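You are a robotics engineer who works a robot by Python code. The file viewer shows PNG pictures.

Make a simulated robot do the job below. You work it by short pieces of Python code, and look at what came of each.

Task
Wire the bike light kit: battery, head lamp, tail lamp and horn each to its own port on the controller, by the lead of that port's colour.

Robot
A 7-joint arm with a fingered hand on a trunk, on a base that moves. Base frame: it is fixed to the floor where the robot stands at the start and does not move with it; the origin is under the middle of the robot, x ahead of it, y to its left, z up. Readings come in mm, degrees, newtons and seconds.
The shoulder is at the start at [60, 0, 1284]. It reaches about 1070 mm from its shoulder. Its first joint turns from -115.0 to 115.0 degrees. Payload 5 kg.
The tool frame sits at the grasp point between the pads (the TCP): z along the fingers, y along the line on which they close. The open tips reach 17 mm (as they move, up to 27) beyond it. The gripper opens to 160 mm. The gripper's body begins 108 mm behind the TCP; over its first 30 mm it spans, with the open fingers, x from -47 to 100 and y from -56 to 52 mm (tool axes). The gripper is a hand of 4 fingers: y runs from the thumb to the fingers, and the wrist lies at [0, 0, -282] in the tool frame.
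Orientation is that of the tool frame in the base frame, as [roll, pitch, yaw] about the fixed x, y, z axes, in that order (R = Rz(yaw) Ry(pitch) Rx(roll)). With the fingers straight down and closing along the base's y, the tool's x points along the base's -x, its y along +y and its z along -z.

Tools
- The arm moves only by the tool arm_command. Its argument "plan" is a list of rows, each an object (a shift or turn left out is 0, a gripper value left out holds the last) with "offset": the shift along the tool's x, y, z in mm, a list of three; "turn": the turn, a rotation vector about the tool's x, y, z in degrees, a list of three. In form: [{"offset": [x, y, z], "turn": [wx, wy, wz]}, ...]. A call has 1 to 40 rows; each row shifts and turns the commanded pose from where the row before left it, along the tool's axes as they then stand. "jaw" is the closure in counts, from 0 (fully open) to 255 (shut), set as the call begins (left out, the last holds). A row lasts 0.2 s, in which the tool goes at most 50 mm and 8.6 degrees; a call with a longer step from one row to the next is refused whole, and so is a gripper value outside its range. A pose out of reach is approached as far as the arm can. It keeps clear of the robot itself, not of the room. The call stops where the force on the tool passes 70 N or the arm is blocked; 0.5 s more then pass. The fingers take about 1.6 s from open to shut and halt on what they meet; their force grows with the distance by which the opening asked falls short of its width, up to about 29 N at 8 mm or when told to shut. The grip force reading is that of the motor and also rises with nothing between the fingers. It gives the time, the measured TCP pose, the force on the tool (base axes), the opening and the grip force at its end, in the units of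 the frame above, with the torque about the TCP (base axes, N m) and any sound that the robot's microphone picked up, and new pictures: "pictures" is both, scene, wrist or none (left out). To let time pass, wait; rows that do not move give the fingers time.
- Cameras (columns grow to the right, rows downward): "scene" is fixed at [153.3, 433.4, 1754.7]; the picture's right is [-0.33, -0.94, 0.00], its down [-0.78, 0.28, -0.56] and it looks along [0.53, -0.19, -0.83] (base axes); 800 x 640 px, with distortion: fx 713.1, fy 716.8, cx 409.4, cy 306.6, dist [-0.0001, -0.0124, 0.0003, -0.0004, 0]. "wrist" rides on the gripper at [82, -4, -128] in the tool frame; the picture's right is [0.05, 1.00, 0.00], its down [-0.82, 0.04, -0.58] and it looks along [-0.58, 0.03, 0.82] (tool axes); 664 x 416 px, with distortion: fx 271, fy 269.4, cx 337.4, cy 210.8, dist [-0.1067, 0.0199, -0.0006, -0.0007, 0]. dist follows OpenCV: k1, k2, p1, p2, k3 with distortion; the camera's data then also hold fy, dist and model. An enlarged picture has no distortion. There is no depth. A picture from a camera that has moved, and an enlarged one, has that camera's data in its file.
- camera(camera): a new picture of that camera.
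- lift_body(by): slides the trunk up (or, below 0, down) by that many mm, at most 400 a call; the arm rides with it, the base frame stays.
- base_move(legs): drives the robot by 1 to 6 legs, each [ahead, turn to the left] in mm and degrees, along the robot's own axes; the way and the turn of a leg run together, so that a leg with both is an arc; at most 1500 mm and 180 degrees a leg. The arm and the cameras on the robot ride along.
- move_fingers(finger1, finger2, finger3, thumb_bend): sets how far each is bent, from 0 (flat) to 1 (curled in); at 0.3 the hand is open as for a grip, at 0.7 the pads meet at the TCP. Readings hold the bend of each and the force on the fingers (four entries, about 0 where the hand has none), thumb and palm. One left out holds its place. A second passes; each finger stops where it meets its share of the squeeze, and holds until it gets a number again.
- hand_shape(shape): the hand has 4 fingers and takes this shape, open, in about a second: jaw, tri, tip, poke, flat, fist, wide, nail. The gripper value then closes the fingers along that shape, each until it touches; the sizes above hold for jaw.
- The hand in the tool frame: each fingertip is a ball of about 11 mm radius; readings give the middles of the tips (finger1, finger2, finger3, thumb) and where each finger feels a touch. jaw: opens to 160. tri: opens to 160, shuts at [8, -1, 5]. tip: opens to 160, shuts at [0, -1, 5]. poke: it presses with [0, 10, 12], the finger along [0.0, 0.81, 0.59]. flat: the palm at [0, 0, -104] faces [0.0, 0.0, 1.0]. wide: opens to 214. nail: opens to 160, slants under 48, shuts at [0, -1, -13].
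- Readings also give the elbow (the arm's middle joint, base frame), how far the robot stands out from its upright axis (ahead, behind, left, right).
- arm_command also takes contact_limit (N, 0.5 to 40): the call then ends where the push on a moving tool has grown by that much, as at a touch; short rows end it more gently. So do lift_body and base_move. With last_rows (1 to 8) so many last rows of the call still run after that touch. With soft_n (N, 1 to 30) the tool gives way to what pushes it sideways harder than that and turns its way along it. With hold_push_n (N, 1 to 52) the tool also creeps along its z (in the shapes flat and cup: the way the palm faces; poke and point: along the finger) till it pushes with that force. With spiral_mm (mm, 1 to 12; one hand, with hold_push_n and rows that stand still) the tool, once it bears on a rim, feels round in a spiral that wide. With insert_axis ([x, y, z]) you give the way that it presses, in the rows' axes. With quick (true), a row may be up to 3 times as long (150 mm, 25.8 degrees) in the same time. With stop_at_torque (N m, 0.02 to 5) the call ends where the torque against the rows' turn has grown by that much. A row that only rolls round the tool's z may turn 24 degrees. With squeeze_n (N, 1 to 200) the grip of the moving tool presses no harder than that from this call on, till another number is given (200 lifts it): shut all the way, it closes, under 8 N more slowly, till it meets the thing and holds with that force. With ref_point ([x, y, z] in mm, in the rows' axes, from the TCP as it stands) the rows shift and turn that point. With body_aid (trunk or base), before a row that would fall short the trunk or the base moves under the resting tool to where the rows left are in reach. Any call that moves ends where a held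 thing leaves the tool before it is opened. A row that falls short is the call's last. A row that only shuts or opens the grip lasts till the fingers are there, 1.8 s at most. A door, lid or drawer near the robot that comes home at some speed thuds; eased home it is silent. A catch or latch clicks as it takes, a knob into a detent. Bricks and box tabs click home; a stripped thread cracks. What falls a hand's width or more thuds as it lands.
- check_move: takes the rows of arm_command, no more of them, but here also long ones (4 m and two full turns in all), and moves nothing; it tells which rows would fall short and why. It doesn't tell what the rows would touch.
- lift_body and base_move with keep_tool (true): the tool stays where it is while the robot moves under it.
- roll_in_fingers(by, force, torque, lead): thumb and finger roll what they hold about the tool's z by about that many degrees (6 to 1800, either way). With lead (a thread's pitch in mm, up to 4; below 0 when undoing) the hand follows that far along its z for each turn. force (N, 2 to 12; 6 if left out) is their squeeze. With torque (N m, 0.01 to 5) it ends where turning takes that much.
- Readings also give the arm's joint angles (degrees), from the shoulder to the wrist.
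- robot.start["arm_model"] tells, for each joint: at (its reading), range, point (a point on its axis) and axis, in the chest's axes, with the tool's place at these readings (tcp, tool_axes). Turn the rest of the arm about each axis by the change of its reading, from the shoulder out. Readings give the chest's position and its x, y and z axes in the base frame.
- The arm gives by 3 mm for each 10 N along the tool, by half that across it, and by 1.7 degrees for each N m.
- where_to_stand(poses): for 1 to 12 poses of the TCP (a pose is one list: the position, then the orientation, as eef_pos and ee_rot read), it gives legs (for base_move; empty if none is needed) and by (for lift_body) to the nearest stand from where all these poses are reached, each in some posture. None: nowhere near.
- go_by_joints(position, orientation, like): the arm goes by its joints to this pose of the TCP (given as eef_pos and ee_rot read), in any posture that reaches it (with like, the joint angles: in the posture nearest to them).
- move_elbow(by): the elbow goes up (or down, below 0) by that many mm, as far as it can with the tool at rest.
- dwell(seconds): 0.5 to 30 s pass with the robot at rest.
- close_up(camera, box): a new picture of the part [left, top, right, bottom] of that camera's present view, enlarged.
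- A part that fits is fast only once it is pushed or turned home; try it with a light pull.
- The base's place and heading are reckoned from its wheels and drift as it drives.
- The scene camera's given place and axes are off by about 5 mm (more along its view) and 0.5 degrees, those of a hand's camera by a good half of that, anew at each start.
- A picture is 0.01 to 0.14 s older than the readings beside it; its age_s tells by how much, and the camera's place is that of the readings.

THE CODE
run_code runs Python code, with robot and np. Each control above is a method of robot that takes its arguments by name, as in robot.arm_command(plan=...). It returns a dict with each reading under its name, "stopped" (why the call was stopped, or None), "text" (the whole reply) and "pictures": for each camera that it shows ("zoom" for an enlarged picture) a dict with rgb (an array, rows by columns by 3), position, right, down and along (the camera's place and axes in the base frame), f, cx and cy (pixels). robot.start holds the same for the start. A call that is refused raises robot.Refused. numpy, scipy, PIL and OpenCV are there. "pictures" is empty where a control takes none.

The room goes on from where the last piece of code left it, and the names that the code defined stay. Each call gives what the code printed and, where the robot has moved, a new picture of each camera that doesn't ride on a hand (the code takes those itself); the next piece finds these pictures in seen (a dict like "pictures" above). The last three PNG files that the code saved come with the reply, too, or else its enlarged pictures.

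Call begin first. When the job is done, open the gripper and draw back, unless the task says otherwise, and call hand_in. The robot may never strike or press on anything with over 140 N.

Request:
begin()

```text
The code runs in /workdir/runs/start0.
t: 0.0
eef_pos: [483.1, -210.1, 1059.5]
ee_rot: [180.0, 0.0, -179.9]
wrist_force: [0.3, 0.1, -0.3]
torque: [0.0, -0.02, 0.01]
grip_width: 160.0
grip_force: 0.1
shape: jaw
bend: [0.3, 0.3, 0.3, 0.3]
finger forces: [0.0, 0.0, 0.0, 0.0, 0.0, 0.1]
fingertips: [[30.1, 89.5, 6.7], [-0.7, 90.2, 7.5], [-30.1, 89.2, 7.3], [0.5, -92.5, 3.7]]
joint angles: [19.0, 24.2, -8.5, 117.0, -6.3, 45.5, -132.8]
elbow: [241.5, -66.4, 1621.4]
trunk travel left (down, up): [-893.0, 97.0]
robot x, y, heading: [-1.3, 1.2, 0.2]
stands out: [549.0, 302.0, 345.0, 345.0]
chest position: [-0.5, -0.8, 1284.5]
chest axes: [[1.0, 0.0, 0.0], [0.0, 1.0, 0.0], [0.0, 0.0, 1.0]]
at 0 s; pictures: scene
```

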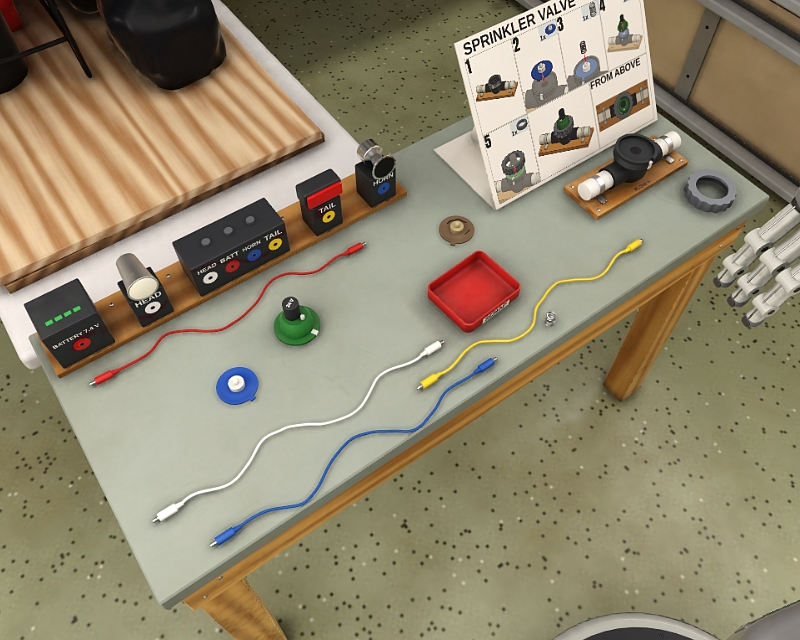

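```python
from PIL import Image
import json
print(robot.start.keys())
print(robot.start['arm_model'])
s=robot.start['pictures']['scene']
print({k:v for k,v in s.items() if k!='rgb'})
r=robot.close_up(camera='scene',box=[10,220,210,400]); Image.fromarray(r['pictures']['zoom']['rgb']).save('a.png')
print({k:v for k,v in r['pictures']['zoom'].items() if k!='rgb'}, r['pictures']['zoom']['rgb'].shape)
r=robot.close_up(camera='scene',box=[160,120,420,320]); Image.fromarray(r['pictures']['zoom']['rgb']).save('b.png')
r=robot.camera(camera='wrist'); Image.fromarray(r['pictures']['wrist']['rgb']).save('c.png')
print(r['text'])
print({k:v for k,v in r['pictures']['wrist'].items() if k!='rgb'})
```

```text
dict_keys(['stopped', 'text', 't', 'eef_pos', 'ee_rot', 'wrist_force', 'torque', 'grip_width', 'grip_force', 'shape', 'bend', 'finger forces', 'fingertips', 'joint angles', 'elbow', 'trunk travel left (down, up)', 'robot x, y, heading', 'stands out', 'chest position', 'chest axes', 'pictures', 'arm_model'])
{'at': [18.95, 24.19, -8.49, 117.0, -6.33, 45.53, -132.84], 'range': [[-112.0, 112.0], [-18.0, 155.0], [-147.0, 147.0], [2.0, 147.0], [-164.0, 164.0], [-164.0, 164.0], [-172.0, 172.0]], 'point': [[59.9, 0.0, -99.9], [59.9, 0.0, 0.1], [104.9, -15.4, 105.9], [241.7, -68.6, 337.0], [338.0, -121.9, 264.3], [482.8, -208.8, 57.1], [482.8, -208.8, -12.9]], 'axis': [[0.0, 0.0, -1.0], [0.3248, 0.9458, 0.0], [0.3875, -0.1331, 0.9122], [0.4486, 0.8917, -0.0605], [0.5417, -0.3251, -0.7752], [0.5892, 0.6349, -0.4998], [0.0006, 0.0001, -1.0]], 'slides': [False, False, False, False, False, False, False], 'tcp': [482.9, -208.8, -224.6], 'tool_axes': [[-1.0, 0.0002, -0.0006], [0.0002, 1.0, 0.0001], [0.0006, 0.0001, -1.0]]}
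{'position': array([ 153.3,  433.4, 1754.7]), 'right': array([-0.3324, -0.9431,  0.    ]), 'down': array([-0.7803,  0.275 , -0.5617]), 'along': array([ 0.5298, -0.1867, -0.8273]), 'f': 713.1, 'cx': 409.4, 'cy': 306.6, 'fy': 716.8, 'dist': array([-0.0001, -0.0124,  0.0003, -0.0004,  0.    ]), 'model': 'radial', 'age_s': 0.127}
{'position': array([ 153.3,  433.4, 1754.7]), 'right': array([-0.3324, -0.9431,  0.    ]), 'down': array([-0.7803,  0.275 , -0.5617]), 'along': array([ 0.5298, -0.1867, -0.8273]), 'f': 2546.2, 'cx': 1469.3, 'cy': 308.0, 'age_s': 0.127} (640, 800, 3)
taken
{'position': array([ 401.5, -213.2, 1187.6]), 'right': array([-5.200e-02,  9.987e-01, -4.000e-04]), 'down': array([0.8146, 0.0427, 0.5784]), 'along': array([ 0.5776,  0.0297, -0.8158]), 'f': 271.0, 'cx': 337.4, 'cy': 210.8, 'fy': 269.4, 'dist': array([-0.1067,  0.0199, -0.0006, -0.0007,  0.    ]), 'model': 'radial', 'age_s': 0.11}
at 0 s; pictures: a.png, b.png, c.png
```

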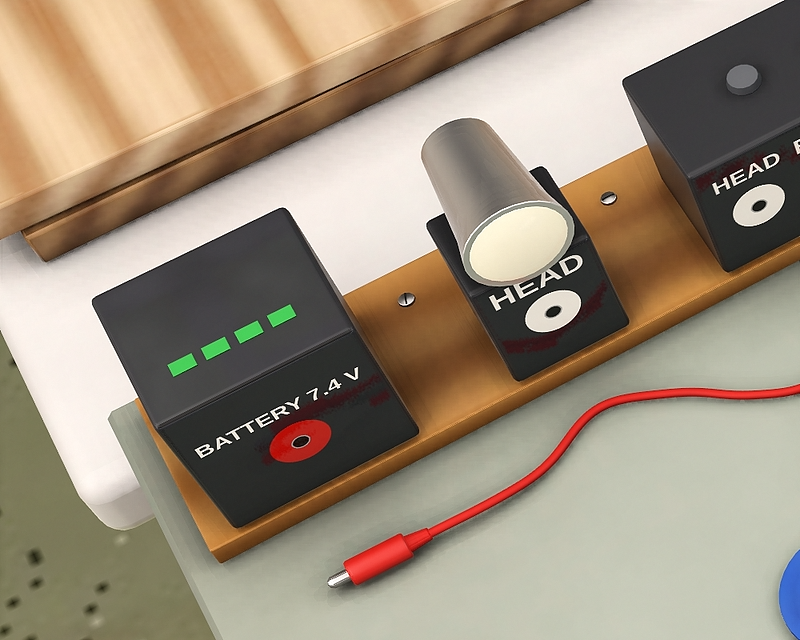

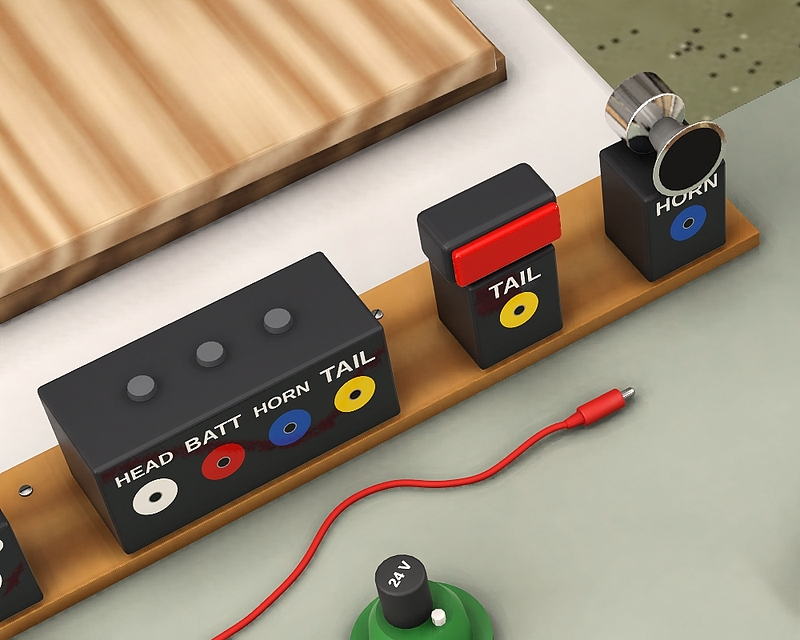

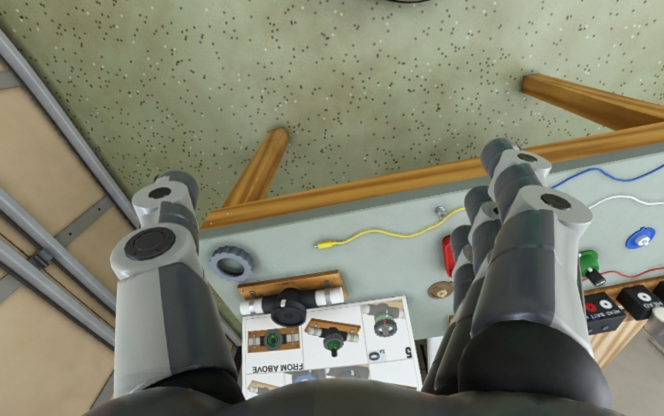

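```python
import cv2
from scipy.spatial.transform import Rotation as Rot
np.set_printoptions(precision=1,suppress=True,linewidth=150)
def ray(c,uv):
    K=np.array([[c['f'],0,c['cx']],[0,c.get('fy',c['f']),c['cy']],[0,0,1.]])
    d=np.array(c.get('dist',np.zeros(5)),float)
    p=cv2.undistortPointsIter(np.array([[uv]],float),K,d,None,None,(3,100,1e-9))[0,0]
    v=p[0]*np.array(c['right'])+p[1]*np.array(c['down'])+np.array(c['along'])
    return np.array(c['position'],float),v/np.linalg.norm(v)
def onz(c,uv,z):
    o,v=ray(c,uv); return o+v*(z-o[2])/v[2]
def tri(obs):
    A=np.zeros((3,3));b=np.zeros(3);rs=[]
    for c,uv in obs:
        o,v=ray(c,uv);M=np.eye(3)-np.outer(v,v);A+=M;b+=M@o;rs.append((o,M))
    p=np.linalg.solve(A,b)
    return p,np.array([np.linalg.norm(M@(p-o)) for o,M in rs])
def proj(c,P):
    P=np.atleast_2d(P)-np.array(c['position'])
    X=np.stack([P@c['right'],P@c['down'],P@c['along']],1)
    K=np.array([[c['f'],0,c['cx']],[0,c.get('fy',c['f']),c['cy']],[0,0,1.]])
    d=np.array(c.get('dist',np.zeros(5)),float)
    return cv2.projectPoints(X,np.zeros(3),np.zeros(3),K,d)[0][:,0]
S0=robot.start['pictures']['scene']; W0=r['pictures']['wrist']
for n,a,b in [('yel',(640,243),(317,245)),('blue disc',(236,382),(641,236)),('brown',(456,226),(440,291)),('nut',(550,318),(440,212)),('ring',(711,190),(232,264))]:
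    print(n,*tri([(S0,a),(W0,b)]))
```

```text
yel [ 791.3 -234.3  756.6] [6.3 6.3]
blue disc [735.7 512.8 772. ] [3.2 3.2]
brown [927.8  70.4 766.5] [3.3 3.3]
nut [687.3  -0.9 770.3] [1.9 1.9]
ring [ 855.2 -424.1  763.7] [6.9 6.9]
at 0 s; pictures: none, as the robot has not moved
```

```python
zt=757
pts={'red L tip':(90,384),'red L tail':(118,371),'red R tip':(366,244),'red R tail':(343,254),
'wh L tip':(153,521),'wh L tail':(184,503),'wh R tip':(445,342),'wh R tail':(419,355),
'bl L tip':(209,546),'bl L tail':(240,528),'bl R tip':(497,359),'bl R tail':(473,372),
'ye L tip':(417,388),'ye L tail':(442,375),'ye R tip':(644,240),'ye R tail':(620,251),
'tab FL':(165,605),'tab FR':(770,197),'tab BL':(31,340),'green':(297,328),'bluedisc':(237,386),'tray':(474,300),'board FL':(61,377),'board FR':(408,195)}
for k,v in pts.items(): print(k,onz(S0,v,zt+4))
# top view
def topview(c,z,x0,x1,y0,y1,s=1.0):
    H=int((x1-x0)*s);W=int((y1-y0)*s)
    xs=x1-np.arange(H)/s; ys=y1-np.arange(W)/s
    X,Y=np.meshgrid(xs,ys,indexing='ij')
    P=np.stack([X.ravel(),Y.ravel(),np.full(X.size,z)],1)
    Q=P-np.array(c['position']);x=Q@c['right'];y=Q@c['down'];w=Q@c['along']
    x=x/w;y=y/w;d=c.get('dist',np.zeros(5));r2=x*x+y*y;k=1+d[0]*r2+d[1]*r2*r2
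    u=c['f']*(x*k+2*d[2]*x*y+d[3]*(r2+2*x*x))+c['cx'];v=c.get('fy',c['f'])*(y*k+d[2]*(r2+2*y*y)+2*d[3]*x*y)+c['cy']
    u[w<=0]=-1
    return cv2.remap(c['rgb'],u.reshape(H,W).astype(np.float32),v.reshape(H,W).astype(np.float32),cv2.INTER_CUBIC)
def grid(im,x0,x1,y0,y1,s,step=100):
    im=im.copy()
    for x in range(int(np.ceil(x0/step)*step),int(x1),step):
        cv2.line(im,(0,int((x1-x)*s)),(im.shape[1],int((x1-x)*s)),(0,255,255),1);cv2.putText(im,str(x),(2,int((x1-x)*s)-2),0,0.4,(255,0,255),1)
    for y in range(int(np.ceil(y0/step)*step),int(y1),step):
        cv2.line(im,(int((y1-y)*s),0),(int((y1-y)*s),im.shape[0]),(0,255,255),1);cv2.putText(im,str(y),(int((y1-y)*s)+2,12),0,0.4,(255,0,255),1)
    return im
a=(350,1200,-550,850)
Image.fromarray(grid(topview(S0,760,*a,1),*a,1)).save('a.png')
```

```text
red L tip [818.6 730.4 761. ]
red L tail [827.5 686.2 761. ]
red R tip [942.6 237.6 761. ]
red R tail [934.5 282.9 761. ]
wh L tip [568.6 667.6 761. ]
wh L tail [579.8 622.4 761. ]
wh R tip [704.9 177.5 761. ]
wh R tail [696.1 225.7 761. ]
bl L tip [508.4 600.  761. ]
bl L tail [518.5 554.7 761. ]
bl R tip [647.6 110.2 761. ]
bl R tail [638.5 155.5 761. ]
ye L tip [641.4 248.8 761. ]
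ye L tail [649.8 203.8 761. ]
ye R tip [ 785.3 -236.8  761. ]
ye R tail [ 777.3 -183.7  761. ]
tab FL [451.8 668.5 761. ]
tab FR [ 798.1 -513.8  761. ]
tab BL [933.3 813.8 761. ]
green [811.3 398.2 761. ]
bluedisc [738.4 513.5 761. ]
tray [766.  101.4 761. ]
board FL [846.5 772.5 761. ]
board FR [1029.   127.6  761. ]
at 0 s; pictures: a.png
```

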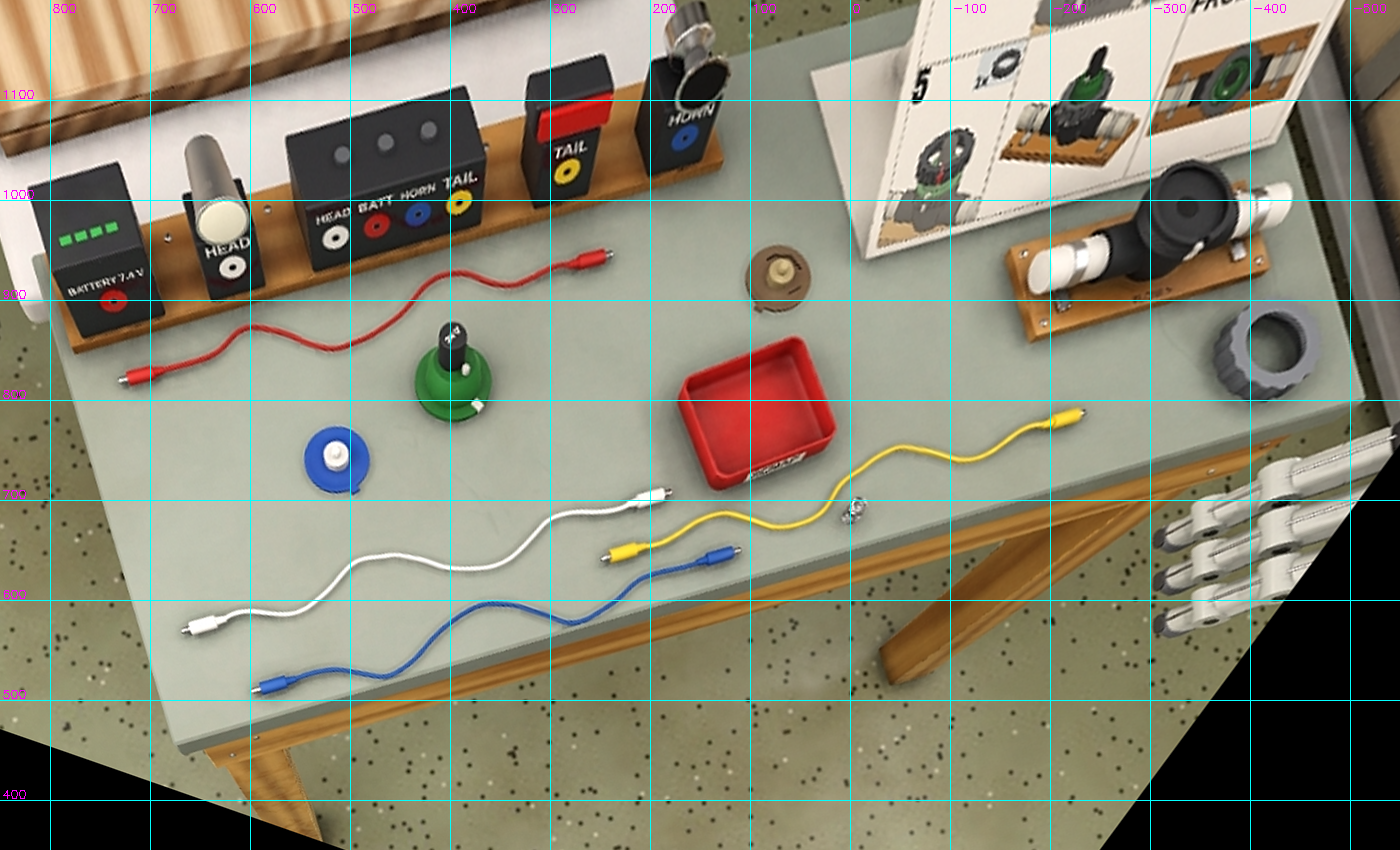

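```python
ims=[]
def show(r,keys=('eef_pos','ee_rot','wrist_force','grip_width','grip_force','stopped')):
    print({k:r.get(k) for k in keys})
for sh in ['tip','tri','nail']:
    r=robot.hand_shape(shape=sh); print(sh,r['fingertips'],r['grip_width'],r['bend'])
    for j in (180,215,235):
        r=robot.arm_command(plan=[{}],jaw=j,pictures='both'); print(' ',j,r['fingertips'],r['grip_width'],r['bend'])
    ims.append(r['pictures']['wrist']['rgb'])
    r=robot.arm_command(plan=[{}],jaw=0)
print(r['text'])
Image.fromarray(np.vstack(ims)).save('a.png')
```

```text
tip [[30.0, 124.2, -14.2], [-0.7, 90.2, 7.5], [-29.2, 124.3, -13.9], [0.2, -93.4, 3.8]] 160.0 [0.02, 0.3, 0.02, 0.25]
  180 [[30.0, 124.2, -14.8], [0.1, 34.3, 7.2], [-29.6, 123.7, -15.1], [-0.4, -37.3, 3.6]] 47.2 [0.02, 0.58, 0.02, 0.58]
  215 [[30.0, 122.8, -12.7], [0.8, 20.5, 6.4], [-29.3, 123.6, -12.7], [-0.5, -22.5, 4.3]] 22.5 [0.02, 0.65, 0.02, 0.64]
  235 [[29.2, 120.8, -11.8], [1.1, 15.5, 4.5], [-29.8, 120.7, -12.3], [0.3, -17.2, 3.4]] 12.6 [0.03, 0.68, 0.03, 0.67]
tri [[30.0, 91.2, 6.1], [0.1, 90.7, 5.8], [-30.7, 125.3, -15.1], [0.1, -92.6, 3.3]] 159.6 [0.29, 0.3, 0.01, 0.29]
  180 [[30.1, 32.2, 5.2], [-0.2, 31.8, 6.1], [-29.8, 122.7, -14.2], [0.3, -35.2, 4.1]] 45.8 [0.59, 0.59, 0.03, 0.58]
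  215 [[30.3, 20.8, 5.9], [0.7, 20.9, 5.8], [-30.9, 118.8, -10.1], [-0.1, -22.4, 2.5]] 24.4 [0.65, 0.65, 0.05, 0.64]
  235 [[30.2, 15.0, 5.7], [0.6, 14.5, 5.7], [-30.2, 124.7, -14.2], [-0.2, -16.4, 3.2]] 11.4 [0.68, 0.68, 0.01, 0.67]
nail [[29.7, 122.0, -12.9], [-0.3, 91.0, 6.3], [-30.2, 124.7, -14.2], [-0.1, -93.0, 4.0]] 159.3 [0.03, 0.3, 0.01, 0.3]
  180 [[30.0, 119.2, -10.0], [-0.1, 28.9, -12.4], [-30.3, 122.3, -12.4], [-0.2, -36.2, -12.8]] 44.6 [0.05, 0.65, 0.03, 0.5]
  215 [[30.6, 123.0, -13.8], [-0.7, 21.4, -13.2], [-29.6, 122.8, -13.1], [-0.8, -25.0, -13.3]] 23.9 [0.02, 0.71, 0.03, 0.54]
  235 [[29.8, 121.7, -12.8], [0.8, 15.8, -11.3], [-30.5, 124.8, -15.7], [-0.5, -20.0, -13.9]] 11.5 [0.03, 0.72, 0.01, 0.58]
t: 22.9
eef_pos: [483.1, -210.1, 1059.5]
ee_rot: [180.0, 0.0, -179.9]
wrist_force: [-0.2, 0.2, -0.1]
mean force: [0.0, -0.13, -0.04]
torque: [0.0, 0.03, 0.02]
grip_width: 159.1
grip_force: 0.1
shape: nail
bend: [0.03, 0.3, 0.01, 0.3]
finger forces: [0.0, 0.1, 0.0, 0.1, 0.0, 0.0]
fingertips: [[29.8, 121.7, -12.8], [0.0, 91.6, 5.5], [-30.5, 124.8, -15.7], [0.1, -92.9, 4.8]]
joint angles: [19.0, 24.2, -8.5, 117.0, -6.3, 45.5, -132.8]
elbow: [241.5, -66.4, 1621.4]
joints allow a turn about the tool's z of: [360.0, -80.0]
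trunk travel left (down, up): [-893.0, 97.0]
robot x, y, heading: [-1.3, 1.2, 0.2]
stands out: [549.0, 302.0, 345.0, 345.0]
chest position: [-0.5, -0.8, 1284.5]
chest axes: [[1.0, 0.0, -0.0001], [0.0, 1.0, 0.0], [0.0001, 0.0, 1.0]]
at 23 s; pictures: scene, a.png
```

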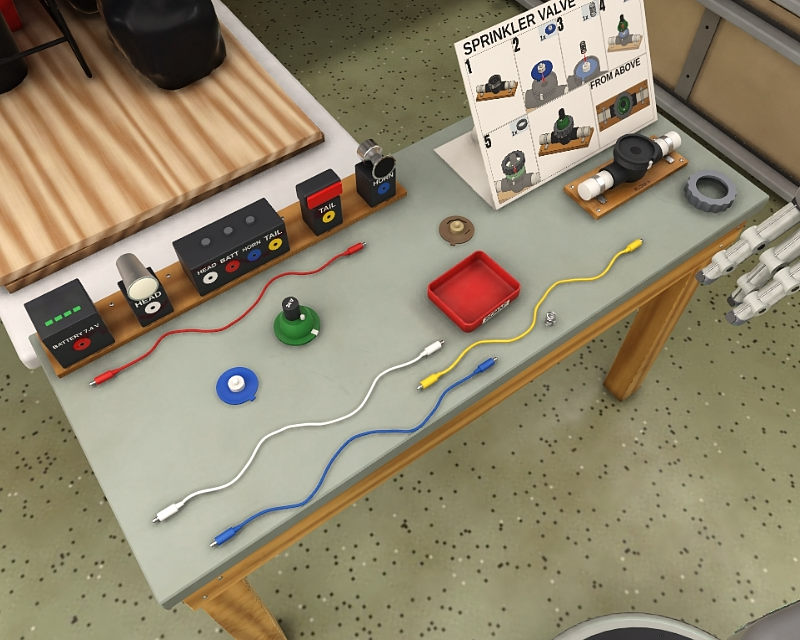

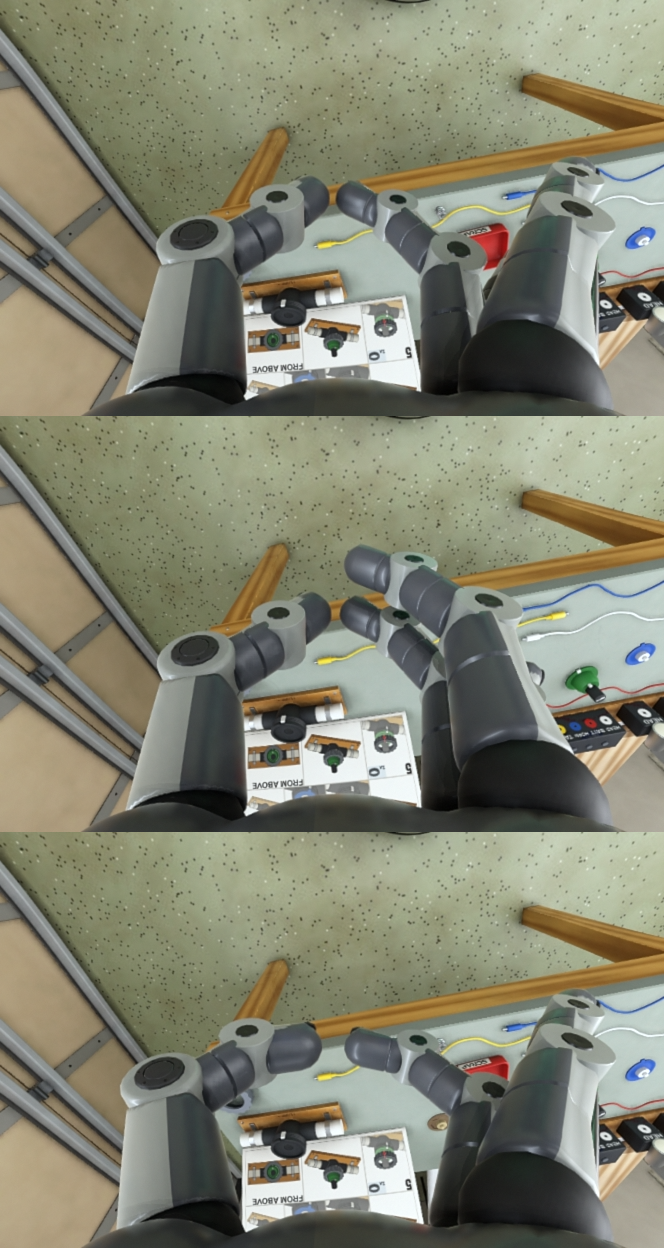

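```python
def pose(r): return np.array(r['eef_pos'],float),Rot.from_euler('xyz',r['ee_rot'],degrees=True).as_matrix()
def camtool(c,r):
    p,R=pose(r);d=dict(c);d['position']=R.T@(np.array(c['position'])-p)
    for k in('right','down','along'): d[k]=R.T@np.array(c[k])
    return d
CT=camtool(W0,r)
print({k:np.round(CT[k],4).tolist() for k in('position','right','down','along')})
def onx(c,uv,x):
    o,v=ray(c,uv); return o+v*(x-o[0])/v[0]
for n,uv,x in [('th IP',(277,197),13),('th MCP',(195,235),16),('f DIP',(397,199),12),('f PIP',(458,248),13),('f1 DIP',(575,172),42),('f1 PIP',(575,210),43),('nail th IP',(246,1032-832),13),('nail th MCP',(157,1073-832),16),('nail DIP',(420,1041-832),12),('nail PIP',(485,1088-832),13)]:
    print(n,onx(CT,uv,x))
r=robot.hand_shape(shape='tip')
ims=[]
r=robot.move_fingers(finger1=1,finger3=1,finger2=0.6,thumb_bend=0.6); print(r['text'])
ims.append(robot.camera(camera='wrist')['pictures']['wrist']['rgb'])
r=robot.move_fingers(finger1=0,finger3=1); print(r['fingertips'],r['bend'],r['grip_width'])
ims.append(robot.camera(camera='wrist')['pictures']['wrist']['rgb'])
Image.fromarray(np.vstack(ims)).save('a.png')
```

```text
{'position': [81.6053, -2.9576, -128.1], 'right': [0.0503, 0.9988, 0.0004], 'down': [-0.8147, 0.0413, -0.5784], 'along': [-0.5777, 0.0287, 0.8158]}
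th IP [ 13.  -27.7 -22.1]
th MCP [ 16.  -52.  -54.6]
f DIP [ 12.   29.5 -17.7]
f PIP [ 13.   47.2 -52.9]
f1 DIP [ 42.   93.5 -38.7]
f1 PIP [ 43.   69.  -68.3]
nail th IP [ 13.  -41.3 -25.6]
nail th MCP [ 16.  -64.4 -58.9]
nail DIP [ 12.   39.1 -25.6]
nail PIP [ 13.   56.6 -57.1]
t: 25.0
eef_pos: [483.1, -210.1, 1059.5]
ee_rot: [180.0, 0.0, -179.9]
wrist_force: [-0.2, -0.9, -0.5]
mean force: [0.26, -0.26, -0.09]
torque: [-0.01, -0.01, -0.03]
grip_width: 126.2
grip_force: 0.0
shape: fingers
bend: [0.36, 0.51, 0.37, 0.35]
finger forces: [0.1, 0.0, 0.1, 0.1, 0.0, 0.0]
fingertips: [[29.9, 77.0, 11.9], [-0.2, 46.6, 14.1], [-29.4, 75.3, 11.7], [0.5, -60.7, 12.1]]
joint angles: [18.9, 24.2, -8.5, 117.0, -6.3, 45.5, -132.8]
elbow: [241.5, -66.4, 1621.4]
trunk travel left (down, up): [-893.0, 97.0]
robot x, y, heading: [-1.3, 1.2, 0.2]
stands out: [549.0, 302.0, 345.0, 345.0]
chest position: [-0.5, -0.8, 1284.5]
chest axes: [[1.0, 0.0, -0.0001], [0.0, 1.0, 0.0], [0.0001, 0.0, 1.0]]
[[29.4, 121.8, -12.5], [-0.2, 30.8, 7.2], [-30.5, 18.0, 9.9], [0.0, -33.4, 3.5]] [0.04, 0.6, 0.65, 0.6] 143.8
at 26 s; pictures: scene, a.png
```

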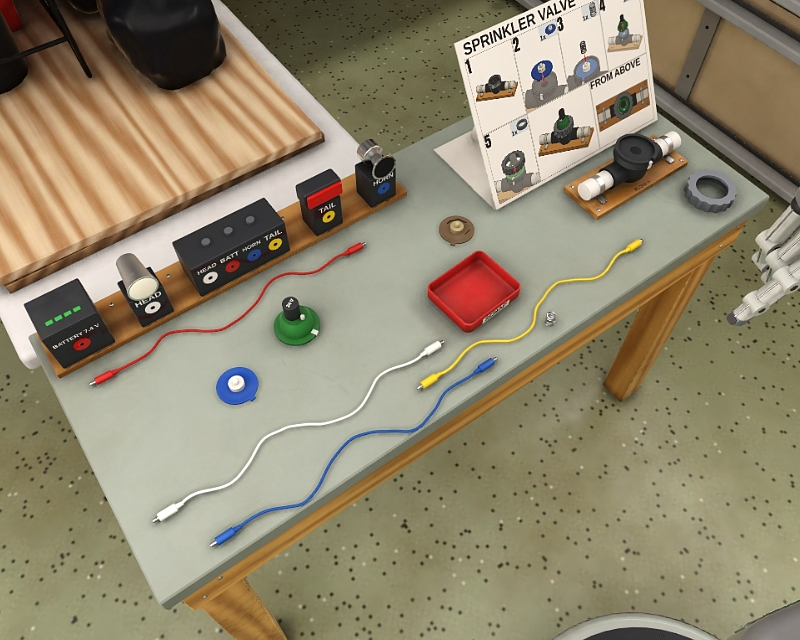

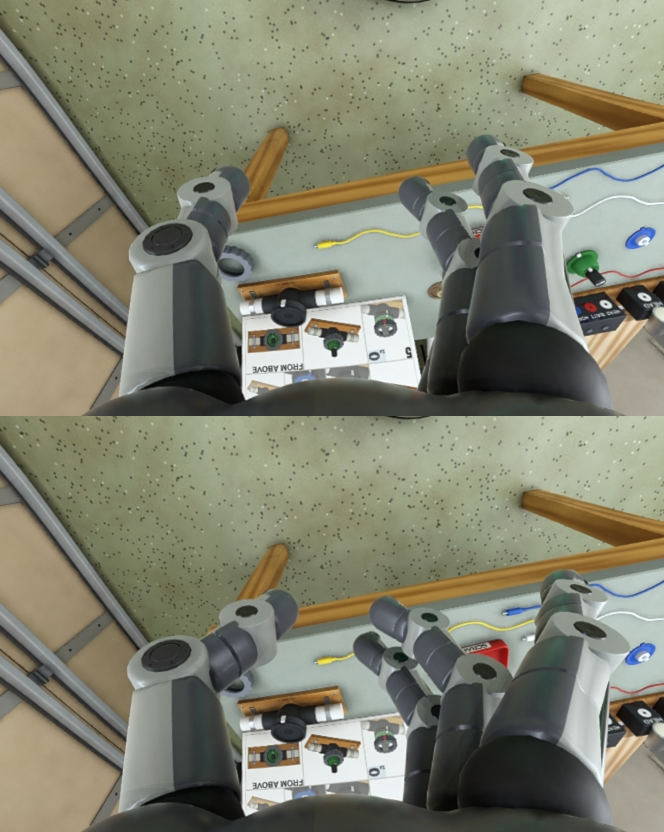

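```python
ims=[]
r=robot.move_fingers(finger1=1,finger3=1)
for i in range(4):
    r=robot.dwell(seconds=1);print(r['fingertips'],r['bend'],r['grip_width'],r['finger forces'])
ims.append(robot.camera(camera='wrist')['pictures']['wrist']['rgb'])
r=robot.move_fingers(finger2=0.68,thumb_bend=0.68)
r=robot.dwell(seconds=1);print(r['fingertips'],r['bend'],r['grip_width'],r['finger forces'])
ims.append(robot.camera(camera='wrist')['pictures']['wrist']['rgb'])
Image.fromarray(np.vstack(ims)).save('a.png')
```

```text
[[30.1, 16.1, 10.5], [-0.2, 30.8, 7.2], [-30.1, -26.1, -31.4], [0.1, -31.8, 4.4]] [0.66, 0.6, 0.92, 0.6] 42.1 [0.0, 0.1, 0.0, 0.0, 0.1, 0.0]
[[29.6, -16.8, -9.0], [-0.2, 30.8, 7.2], [-29.7, -25.2, -49.3], [0.1, -31.8, 4.4]] [0.82, 0.6, 0.98, 0.6] 21.2 [0.0, 0.0, 0.0, 0.1, 0.0, 0.0]
[[30.8, -24.5, -24.9], [-0.2, 30.8, 7.2], [-30.2, -24.5, -52.4], [0.0, -31.2, 4.1]] [0.89, 0.6, 1.0, 0.4] 27.0 [0.1, 0.1, 0.0, 0.0, 0.0, 0.1]
[[30.0, -27.4, -42.1], [-0.2, 30.8, 7.2], [-30.2, -24.5, -52.4], [-0.3, -23.0, -4.1]] [0.96, 0.6, 1.0, 0.61] 33.4 [0.1, 0.0, 0.1, 0.1, 0.1, 0.0]
[[30.0, -25.2, -52.0], [0.0, 15.1, 5.9], [-30.2, -24.5, -52.4], [-0.3, -6.7, -6.0]] [1.0, 0.68, 1.0, 0.69] 43.4 [0.0, 0.0, 0.0, 0.0, 0.1, 0.0]
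at 34 s; pictures: scene, a.png
```

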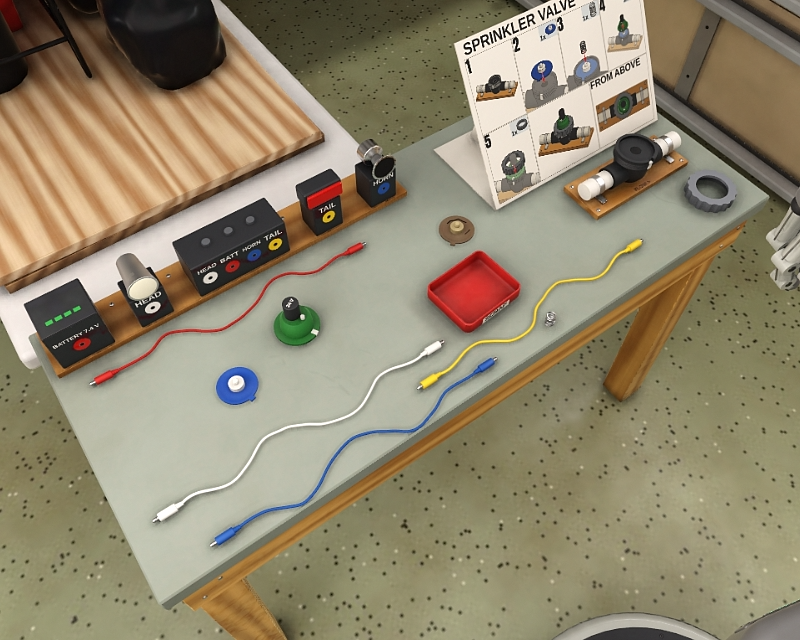

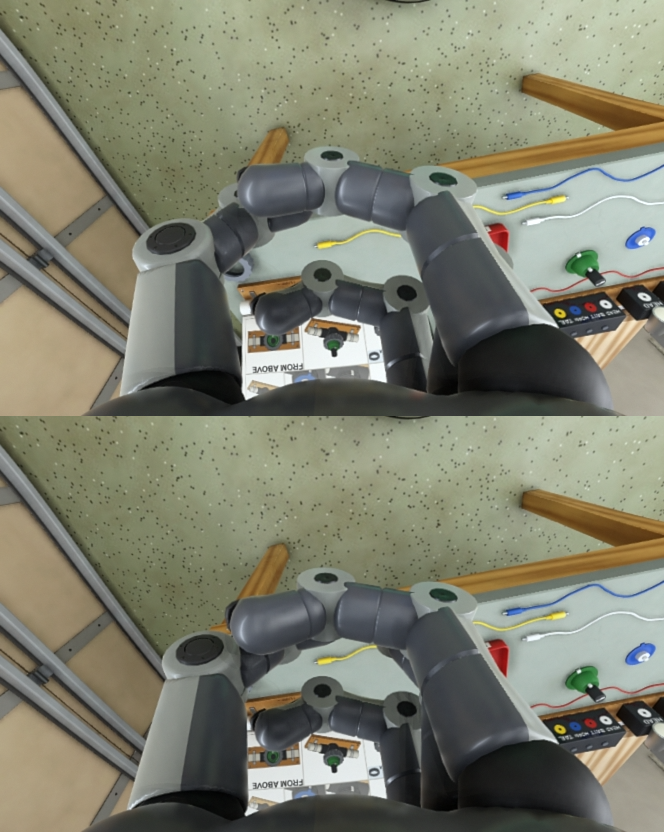

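```python
for n,uv,x in [('f3 DIP',(322,274),-18),('f3 PIP',(406,292),-17)]: print(n,onx(CT,uv,x))
r=robot.move_fingers(finger1=0,finger3=0,finger2=0.3,thumb_bend=0.3); r=robot.dwell(seconds=3)
r=robot.hand_shape(shape='tip'); r=robot.dwell(seconds=1); print(r['fingertips'])
r=robot.base_move(legs=[[0,50],[266,0],[0,-34]]); print(r['text'])
print({k:v for k,v in r['pictures']['scene'].items() if k!='rgb'})
Image.fromarray(robot.camera(camera='wrist')['pictures']['wrist']['rgb']).save('a.png')
```

```text
f3 DIP [-18.   -5.4 -40.6]
f3 PIP [-17.   33.2 -50.8]
[[30.4, 125.1, -14.6], [0.1, 90.1, 7.3], [-30.0, 124.8, -15.1], [0.1, -93.5, 3.3]]
t: 45.5
eef_pos: [693.4, 147.5, 1059.1]
ee_rot: [-180.0, -0.1, -164.1]
wrist_force: [-0.3, -0.3, 0.4]
torque: [-0.02, 0.03, -0.02]
grip_width: 159.6
grip_force: 0.0
shape: tip
bend: [0.01, 0.3, 0.0, 0.3]
finger forces: [0.1, 0.0, 0.0, 0.0, 0.0, 0.0]
fingertips: [[30.4, 125.1, -14.6], [-0.1, 90.3, 5.2], [-30.0, 124.8, -15.1], [0.1, -93.5, 3.3]]
joint angles: [19.0, 24.2, -8.4, 117.1, -6.3, 45.5, -132.8]
elbow: [425.1, 216.0, 1618.7]
trunk travel left (down, up): [-893.0, 97.0]
robot x, y, heading: [174.7, 216.8, 15.8]
stands out: [549.0, 302.0, 345.0, 345.0]
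chest position: [171.9, 216.2, 1283.3]
chest axes: [[0.9622, 0.2724, -0.0001], [-0.2724, 0.9622, -0.0002], [0.0, 0.0002, 1.0]]
{'position': array([ 153.3,  433.4, 1754.7]), 'right': array([-0.3, -0.9,  0. ]), 'down': array([-0.8,  0.3, -0.6]), 'along': array([ 0.5, -0.2, -0.8]), 'f': 713.1, 'cx': 409.4, 'cy': 306.6, 'fy': 716.8, 'dist': array([-0., -0.,  0., -0.,  0.]), 'model': 'radial', 'age_s': 0.12}
at 46 s; pictures: scene, a.png
```

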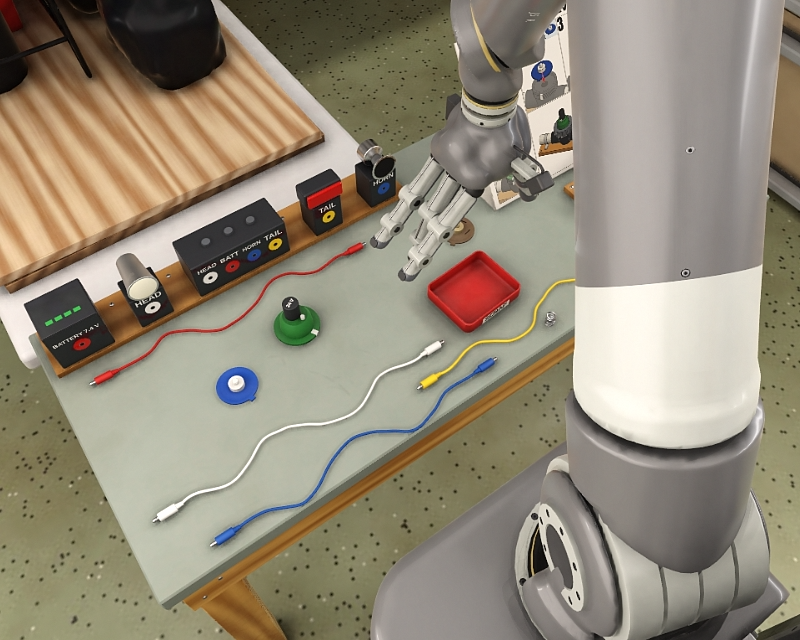

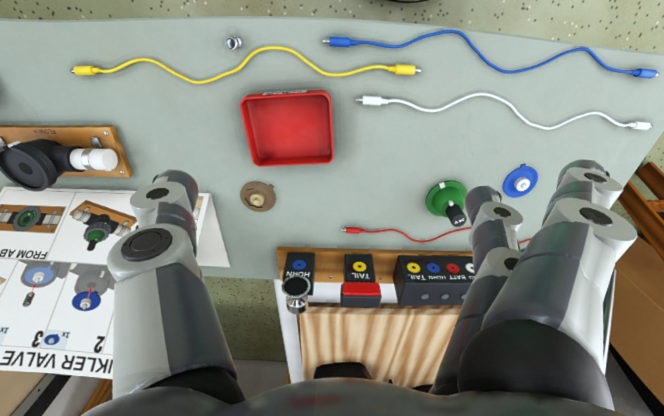

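```python
np.set_printoptions(precision=2,suppress=True,linewidth=150)
A0=15.8
RT=Rot.from_euler('z',A0,degrees=True).as_matrix()   # table -> base
def T2B(p): return RT@np.array(p,float)
def B2T(p): return RT.T@np.array(p,float)
def ori(yaw,tilt,roll=0,front=False):
    # plug direction at heading yaw (table frame); fingers lean forward by tilt; roll about plug axis
    R0=np.diag([-1.,1,-1]) if not front else np.diag([1.,-1,-1])
    return RT@Rot.from_euler('z',yaw,degrees=True).as_matrix()@Rot.from_euler('x',roll,degrees=True).as_matrix()@Rot.from_euler('y',-tilt,degrees=True).as_matrix()@R0
last=None
def now():
    global last
    last=robot.camera(camera='wrist') if False else last
    return pose(last)
def rows_to(p0,R0,p1,R1,step=30,astep=6):
    rv=Rot.from_matrix(R0.T@R1).as_rotvec()
    n=int(max(1,np.ceil(np.linalg.norm(p1-p0)/step),np.ceil(np.degrees(np.linalg.norm(rv))/astep)))
    out=[];R=R0
    for i in range(n):
        out.append({'offset':(R.T@(p1-p0)/n).tolist(),'turn':np.degrees(rv/n).tolist()})
        R=R@Rot.from_rotvec(rv/n).as_matrix()
    return out
def st(r=None):
    r=r or last;p,R=pose(r)
    print('t',r['t'],'T',B2T(p),'rot',r['ee_rot'],'F',B2T(r['wrist_force']),'w',r['grip_width'],'gf',r['grip_force'],'J',r['joint angles'],'stop',r['stopped'])
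    for l in r['text'].split('\n'):
        if not any(l.startswith(k) for k in ('t:','eef_pos','ee_rot','wrist_force','torque','grip_','shape','bend','finger','joint','elbow','trunk','robot x','stands','chest','mean force')): print('   >>',l)
def cmd(plan,**k):
    global last
    last=robot.arm_command(plan=plan,**k);return last
def path(wps,step=30,astep=6,check=True,**k):
    p,R=now();rows=[]
    for pt,R1 in wps:
        p1=T2B(pt);R1=R if R1 is None else R1
        rows+=rows_to(p,R,p1,R1,step,astep);p,R=p1,R1
    for i in range(0,len(rows),40):
        ch=rows[i:i+40]
        if check:
            c=robot.check_move(plan=ch)
            if 'short' in c['text'] and 'no row' not in c['text'].lower(): print('CHECK',c['text']);raise Exception('short')
        r=cmd(ch,**k)
        if r['stopped']: break
    return r
def goto(pt,R=None,**k): return path([(pt,R)],**k)
def here(): return B2T(now()[0])
def wcam():
    return robot.camera(camera='wrist')['pictures']['wrist']
def zoom(cam,box):
    return robot.close_up(camera=cam,box=[int(round(b)) for b in box])['pictures']['zoom']
def save(c,n):
    Image.fromarray(c['rgb'] if isinstance(c,dict) else c).save(n+'.png')
last=robot.lift_body(by=-120,keep_tool=True);st()
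p,R=now()
c=robot.check_move(plan=rows_to(p,R,T2B([880,0,960]),ori(0,15)));print(c)
```

```text
t 47.7 T [ 708.39  -46.54 1059.6 ] rot [-180.0, 0.0, -164.0] F [-0.09 -0.7   0.5 ] w 159.6 gf 0.0 J [17.8, 13.2, -9.5, 111.8, -14.9, 64.7, -136.2] stop None
{'stopped': None, 'text': 'every row is in reach\nfingertips at the last pose, as now bent (base frame): [[781.0, 350.0, 967.0], [824.0, 326.0, 954.0], [837.0, 366.0, 982.0], [872.0, 150.0, 956.0]]', 'every row is in reach': '', 'fingertips at the last pose, as now bent (base frame)': [[781.0, 350.0, 967.0], [824.0, 326.0, 954.0], [837.0, 366.0, 982.0], [872.0, 150.0, 956.0]], 'pictures': {}}
at 48 s; pictures: scene
```

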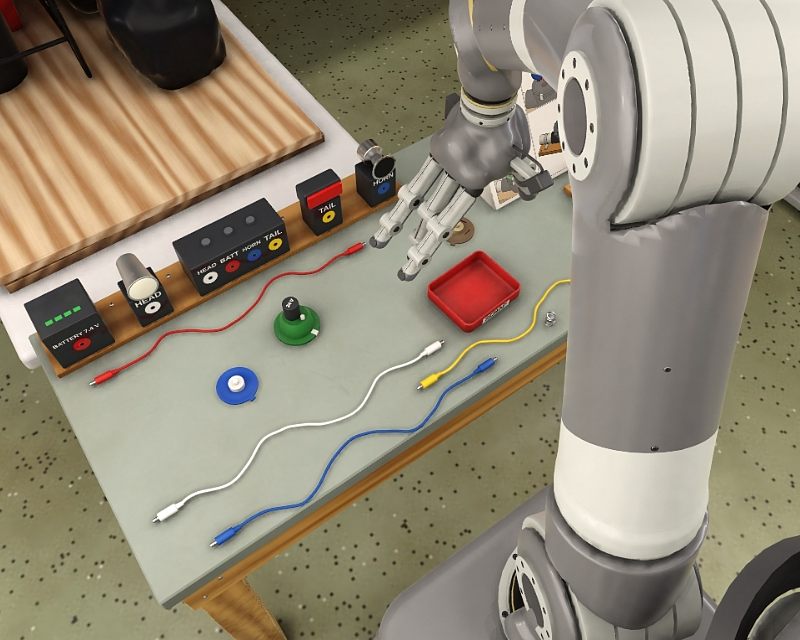

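```python
def path(wps,step=30,astep=6,check=True,**k):
    p,R=now();rows=[]
    for pt,R1 in wps:
        p1=T2B(pt);R1=R if R1 is None else R1
        rows+=rows_to(p,R,p1,R1,step,astep);p,R=p1,R1
    for i in range(0,len(rows),40):
        ch=rows[i:i+40]
        if check:
            c=robot.check_move(plan=ch)
            if not c['text'].startswith('every row is in reach'): print('CHECK',c['text']);raise Exception('short')
        r=cmd(ch,**k)
        if r['stopped']: break
    return r
# rough port places from the scene camera: on the plane n=1032
def onn(c,uv,n):
    o,v=ray(c,uv);o=B2T(o);v=B2T(v);return o+v*(n-o[0])/v[0]
puv={'bat':(82,344),'head':(152.5,308),'cH':(210,277.5),'cB':(232.5,266.5),'cN':(254,255),'cT':(275,244.5),'tail':(328.5,217),'horn':(383.5,188.5)}
P0={k:onn(S0,v,1033) for k,v in puv.items()}
for k in P0: print(k,P0[k])
views=[]
for t in (-70,60,190,320,440):
    goto([930,t,900],ori(0,20));st()
    robot.dwell(seconds=0.5)
    c=wcam();zs={}
    for k in P0:
        u,v=proj(c,T2B(P0[k]))[0]
        if abs(P0[k][1]-t)<150 and 60<u<600 and 40<v<380:
            zs[k]=zoom('wrist',[u-55,v-35,u+55,v+35])
    views.append((c,zs))
save(np.vstack([np.hstack([views[0][0]['rgb'],views[1][0]['rgb']]),np.hstack([views[2][0]['rgb'],views[4][0]['rgb']])]),'a')
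tiles=[cv2.resize(z['rgb'],(332,208)) for c,zs in views for z in zs.values()]
print([list(zs) for c,zs in views],z['rgb'].shape if 0 else '')
while len(tiles)%4: tiles.append(tiles[0]*0)
save(np.vstack([np.hstack(tiles[i:i+4]) for i in range(0,len(tiles),4)]),'b')
```

```text
bat [1033.    460.07  799.8 ]
head [1033.    342.14  799.16]
cH [1033.    239.13  801.29]
cB [1033.    197.78  799.98]
cN [1033.    156.83  801.04]
cT [1033.    116.32  800.35]
tail [1033.      8.64  800.37]
horn [1033.   -108.68  800.98]
t 50.4 T [930.28 -71.5  896.7 ] rot [179.9, 20.0, -164.5] F [ 0.88  0.17 -0.1 ] w 159.6 gf 0.0 J [22.9, 43.5, -0.1, 92.6, 9.7, 30.5, -134.8] stop None
t 52.3 T [928.07  59.14 900.4 ] rot [-179.8, 20.2, -164.0] F [ 0.   0.  -0.1] w 159.6 gf 0.1 J [8.1, 38.9, -3.1, 101.2, 9.2, 24.0, -119.7] stop None
t 54.2 T [932.48 193.72 900.8 ] rot [179.9, 19.8, -164.2] F [-0.45  0.23 -0.3 ] w 159.6 gf 0.1 J [-11.4, 39.0, -10.6, 101.9, 9.2, 23.6, -104.8] stop None
t 56.1 T [928.84 318.22 900.6 ] rot [179.9, 19.8, -164.2] F [0.42 0.4  0.1 ] w 159.6 gf 0.1 J [-29.3, 41.6, -17.9, 98.2, 8.4, 26.8, -92.0] stop None
t 58.0 T [931.88 439.16 899.9 ] rot [-180.0, 20.2, -164.3] F [ 0.81 -0.44  0.4 ] w 159.6 gf 0.0 J [-42.2, 47.5, -22.2, 88.3, 4.5, 33.6, -79.6] stop None
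[['tail', 'horn'], ['cB', 'cN', 'cT', 'tail'], ['cH', 'cB', 'cN', 'cT'], ['bat', 'head', 'cH', 'cB'], ['bat', 'head']]
at 58 s; pictures: scene, a.png, b.png
```

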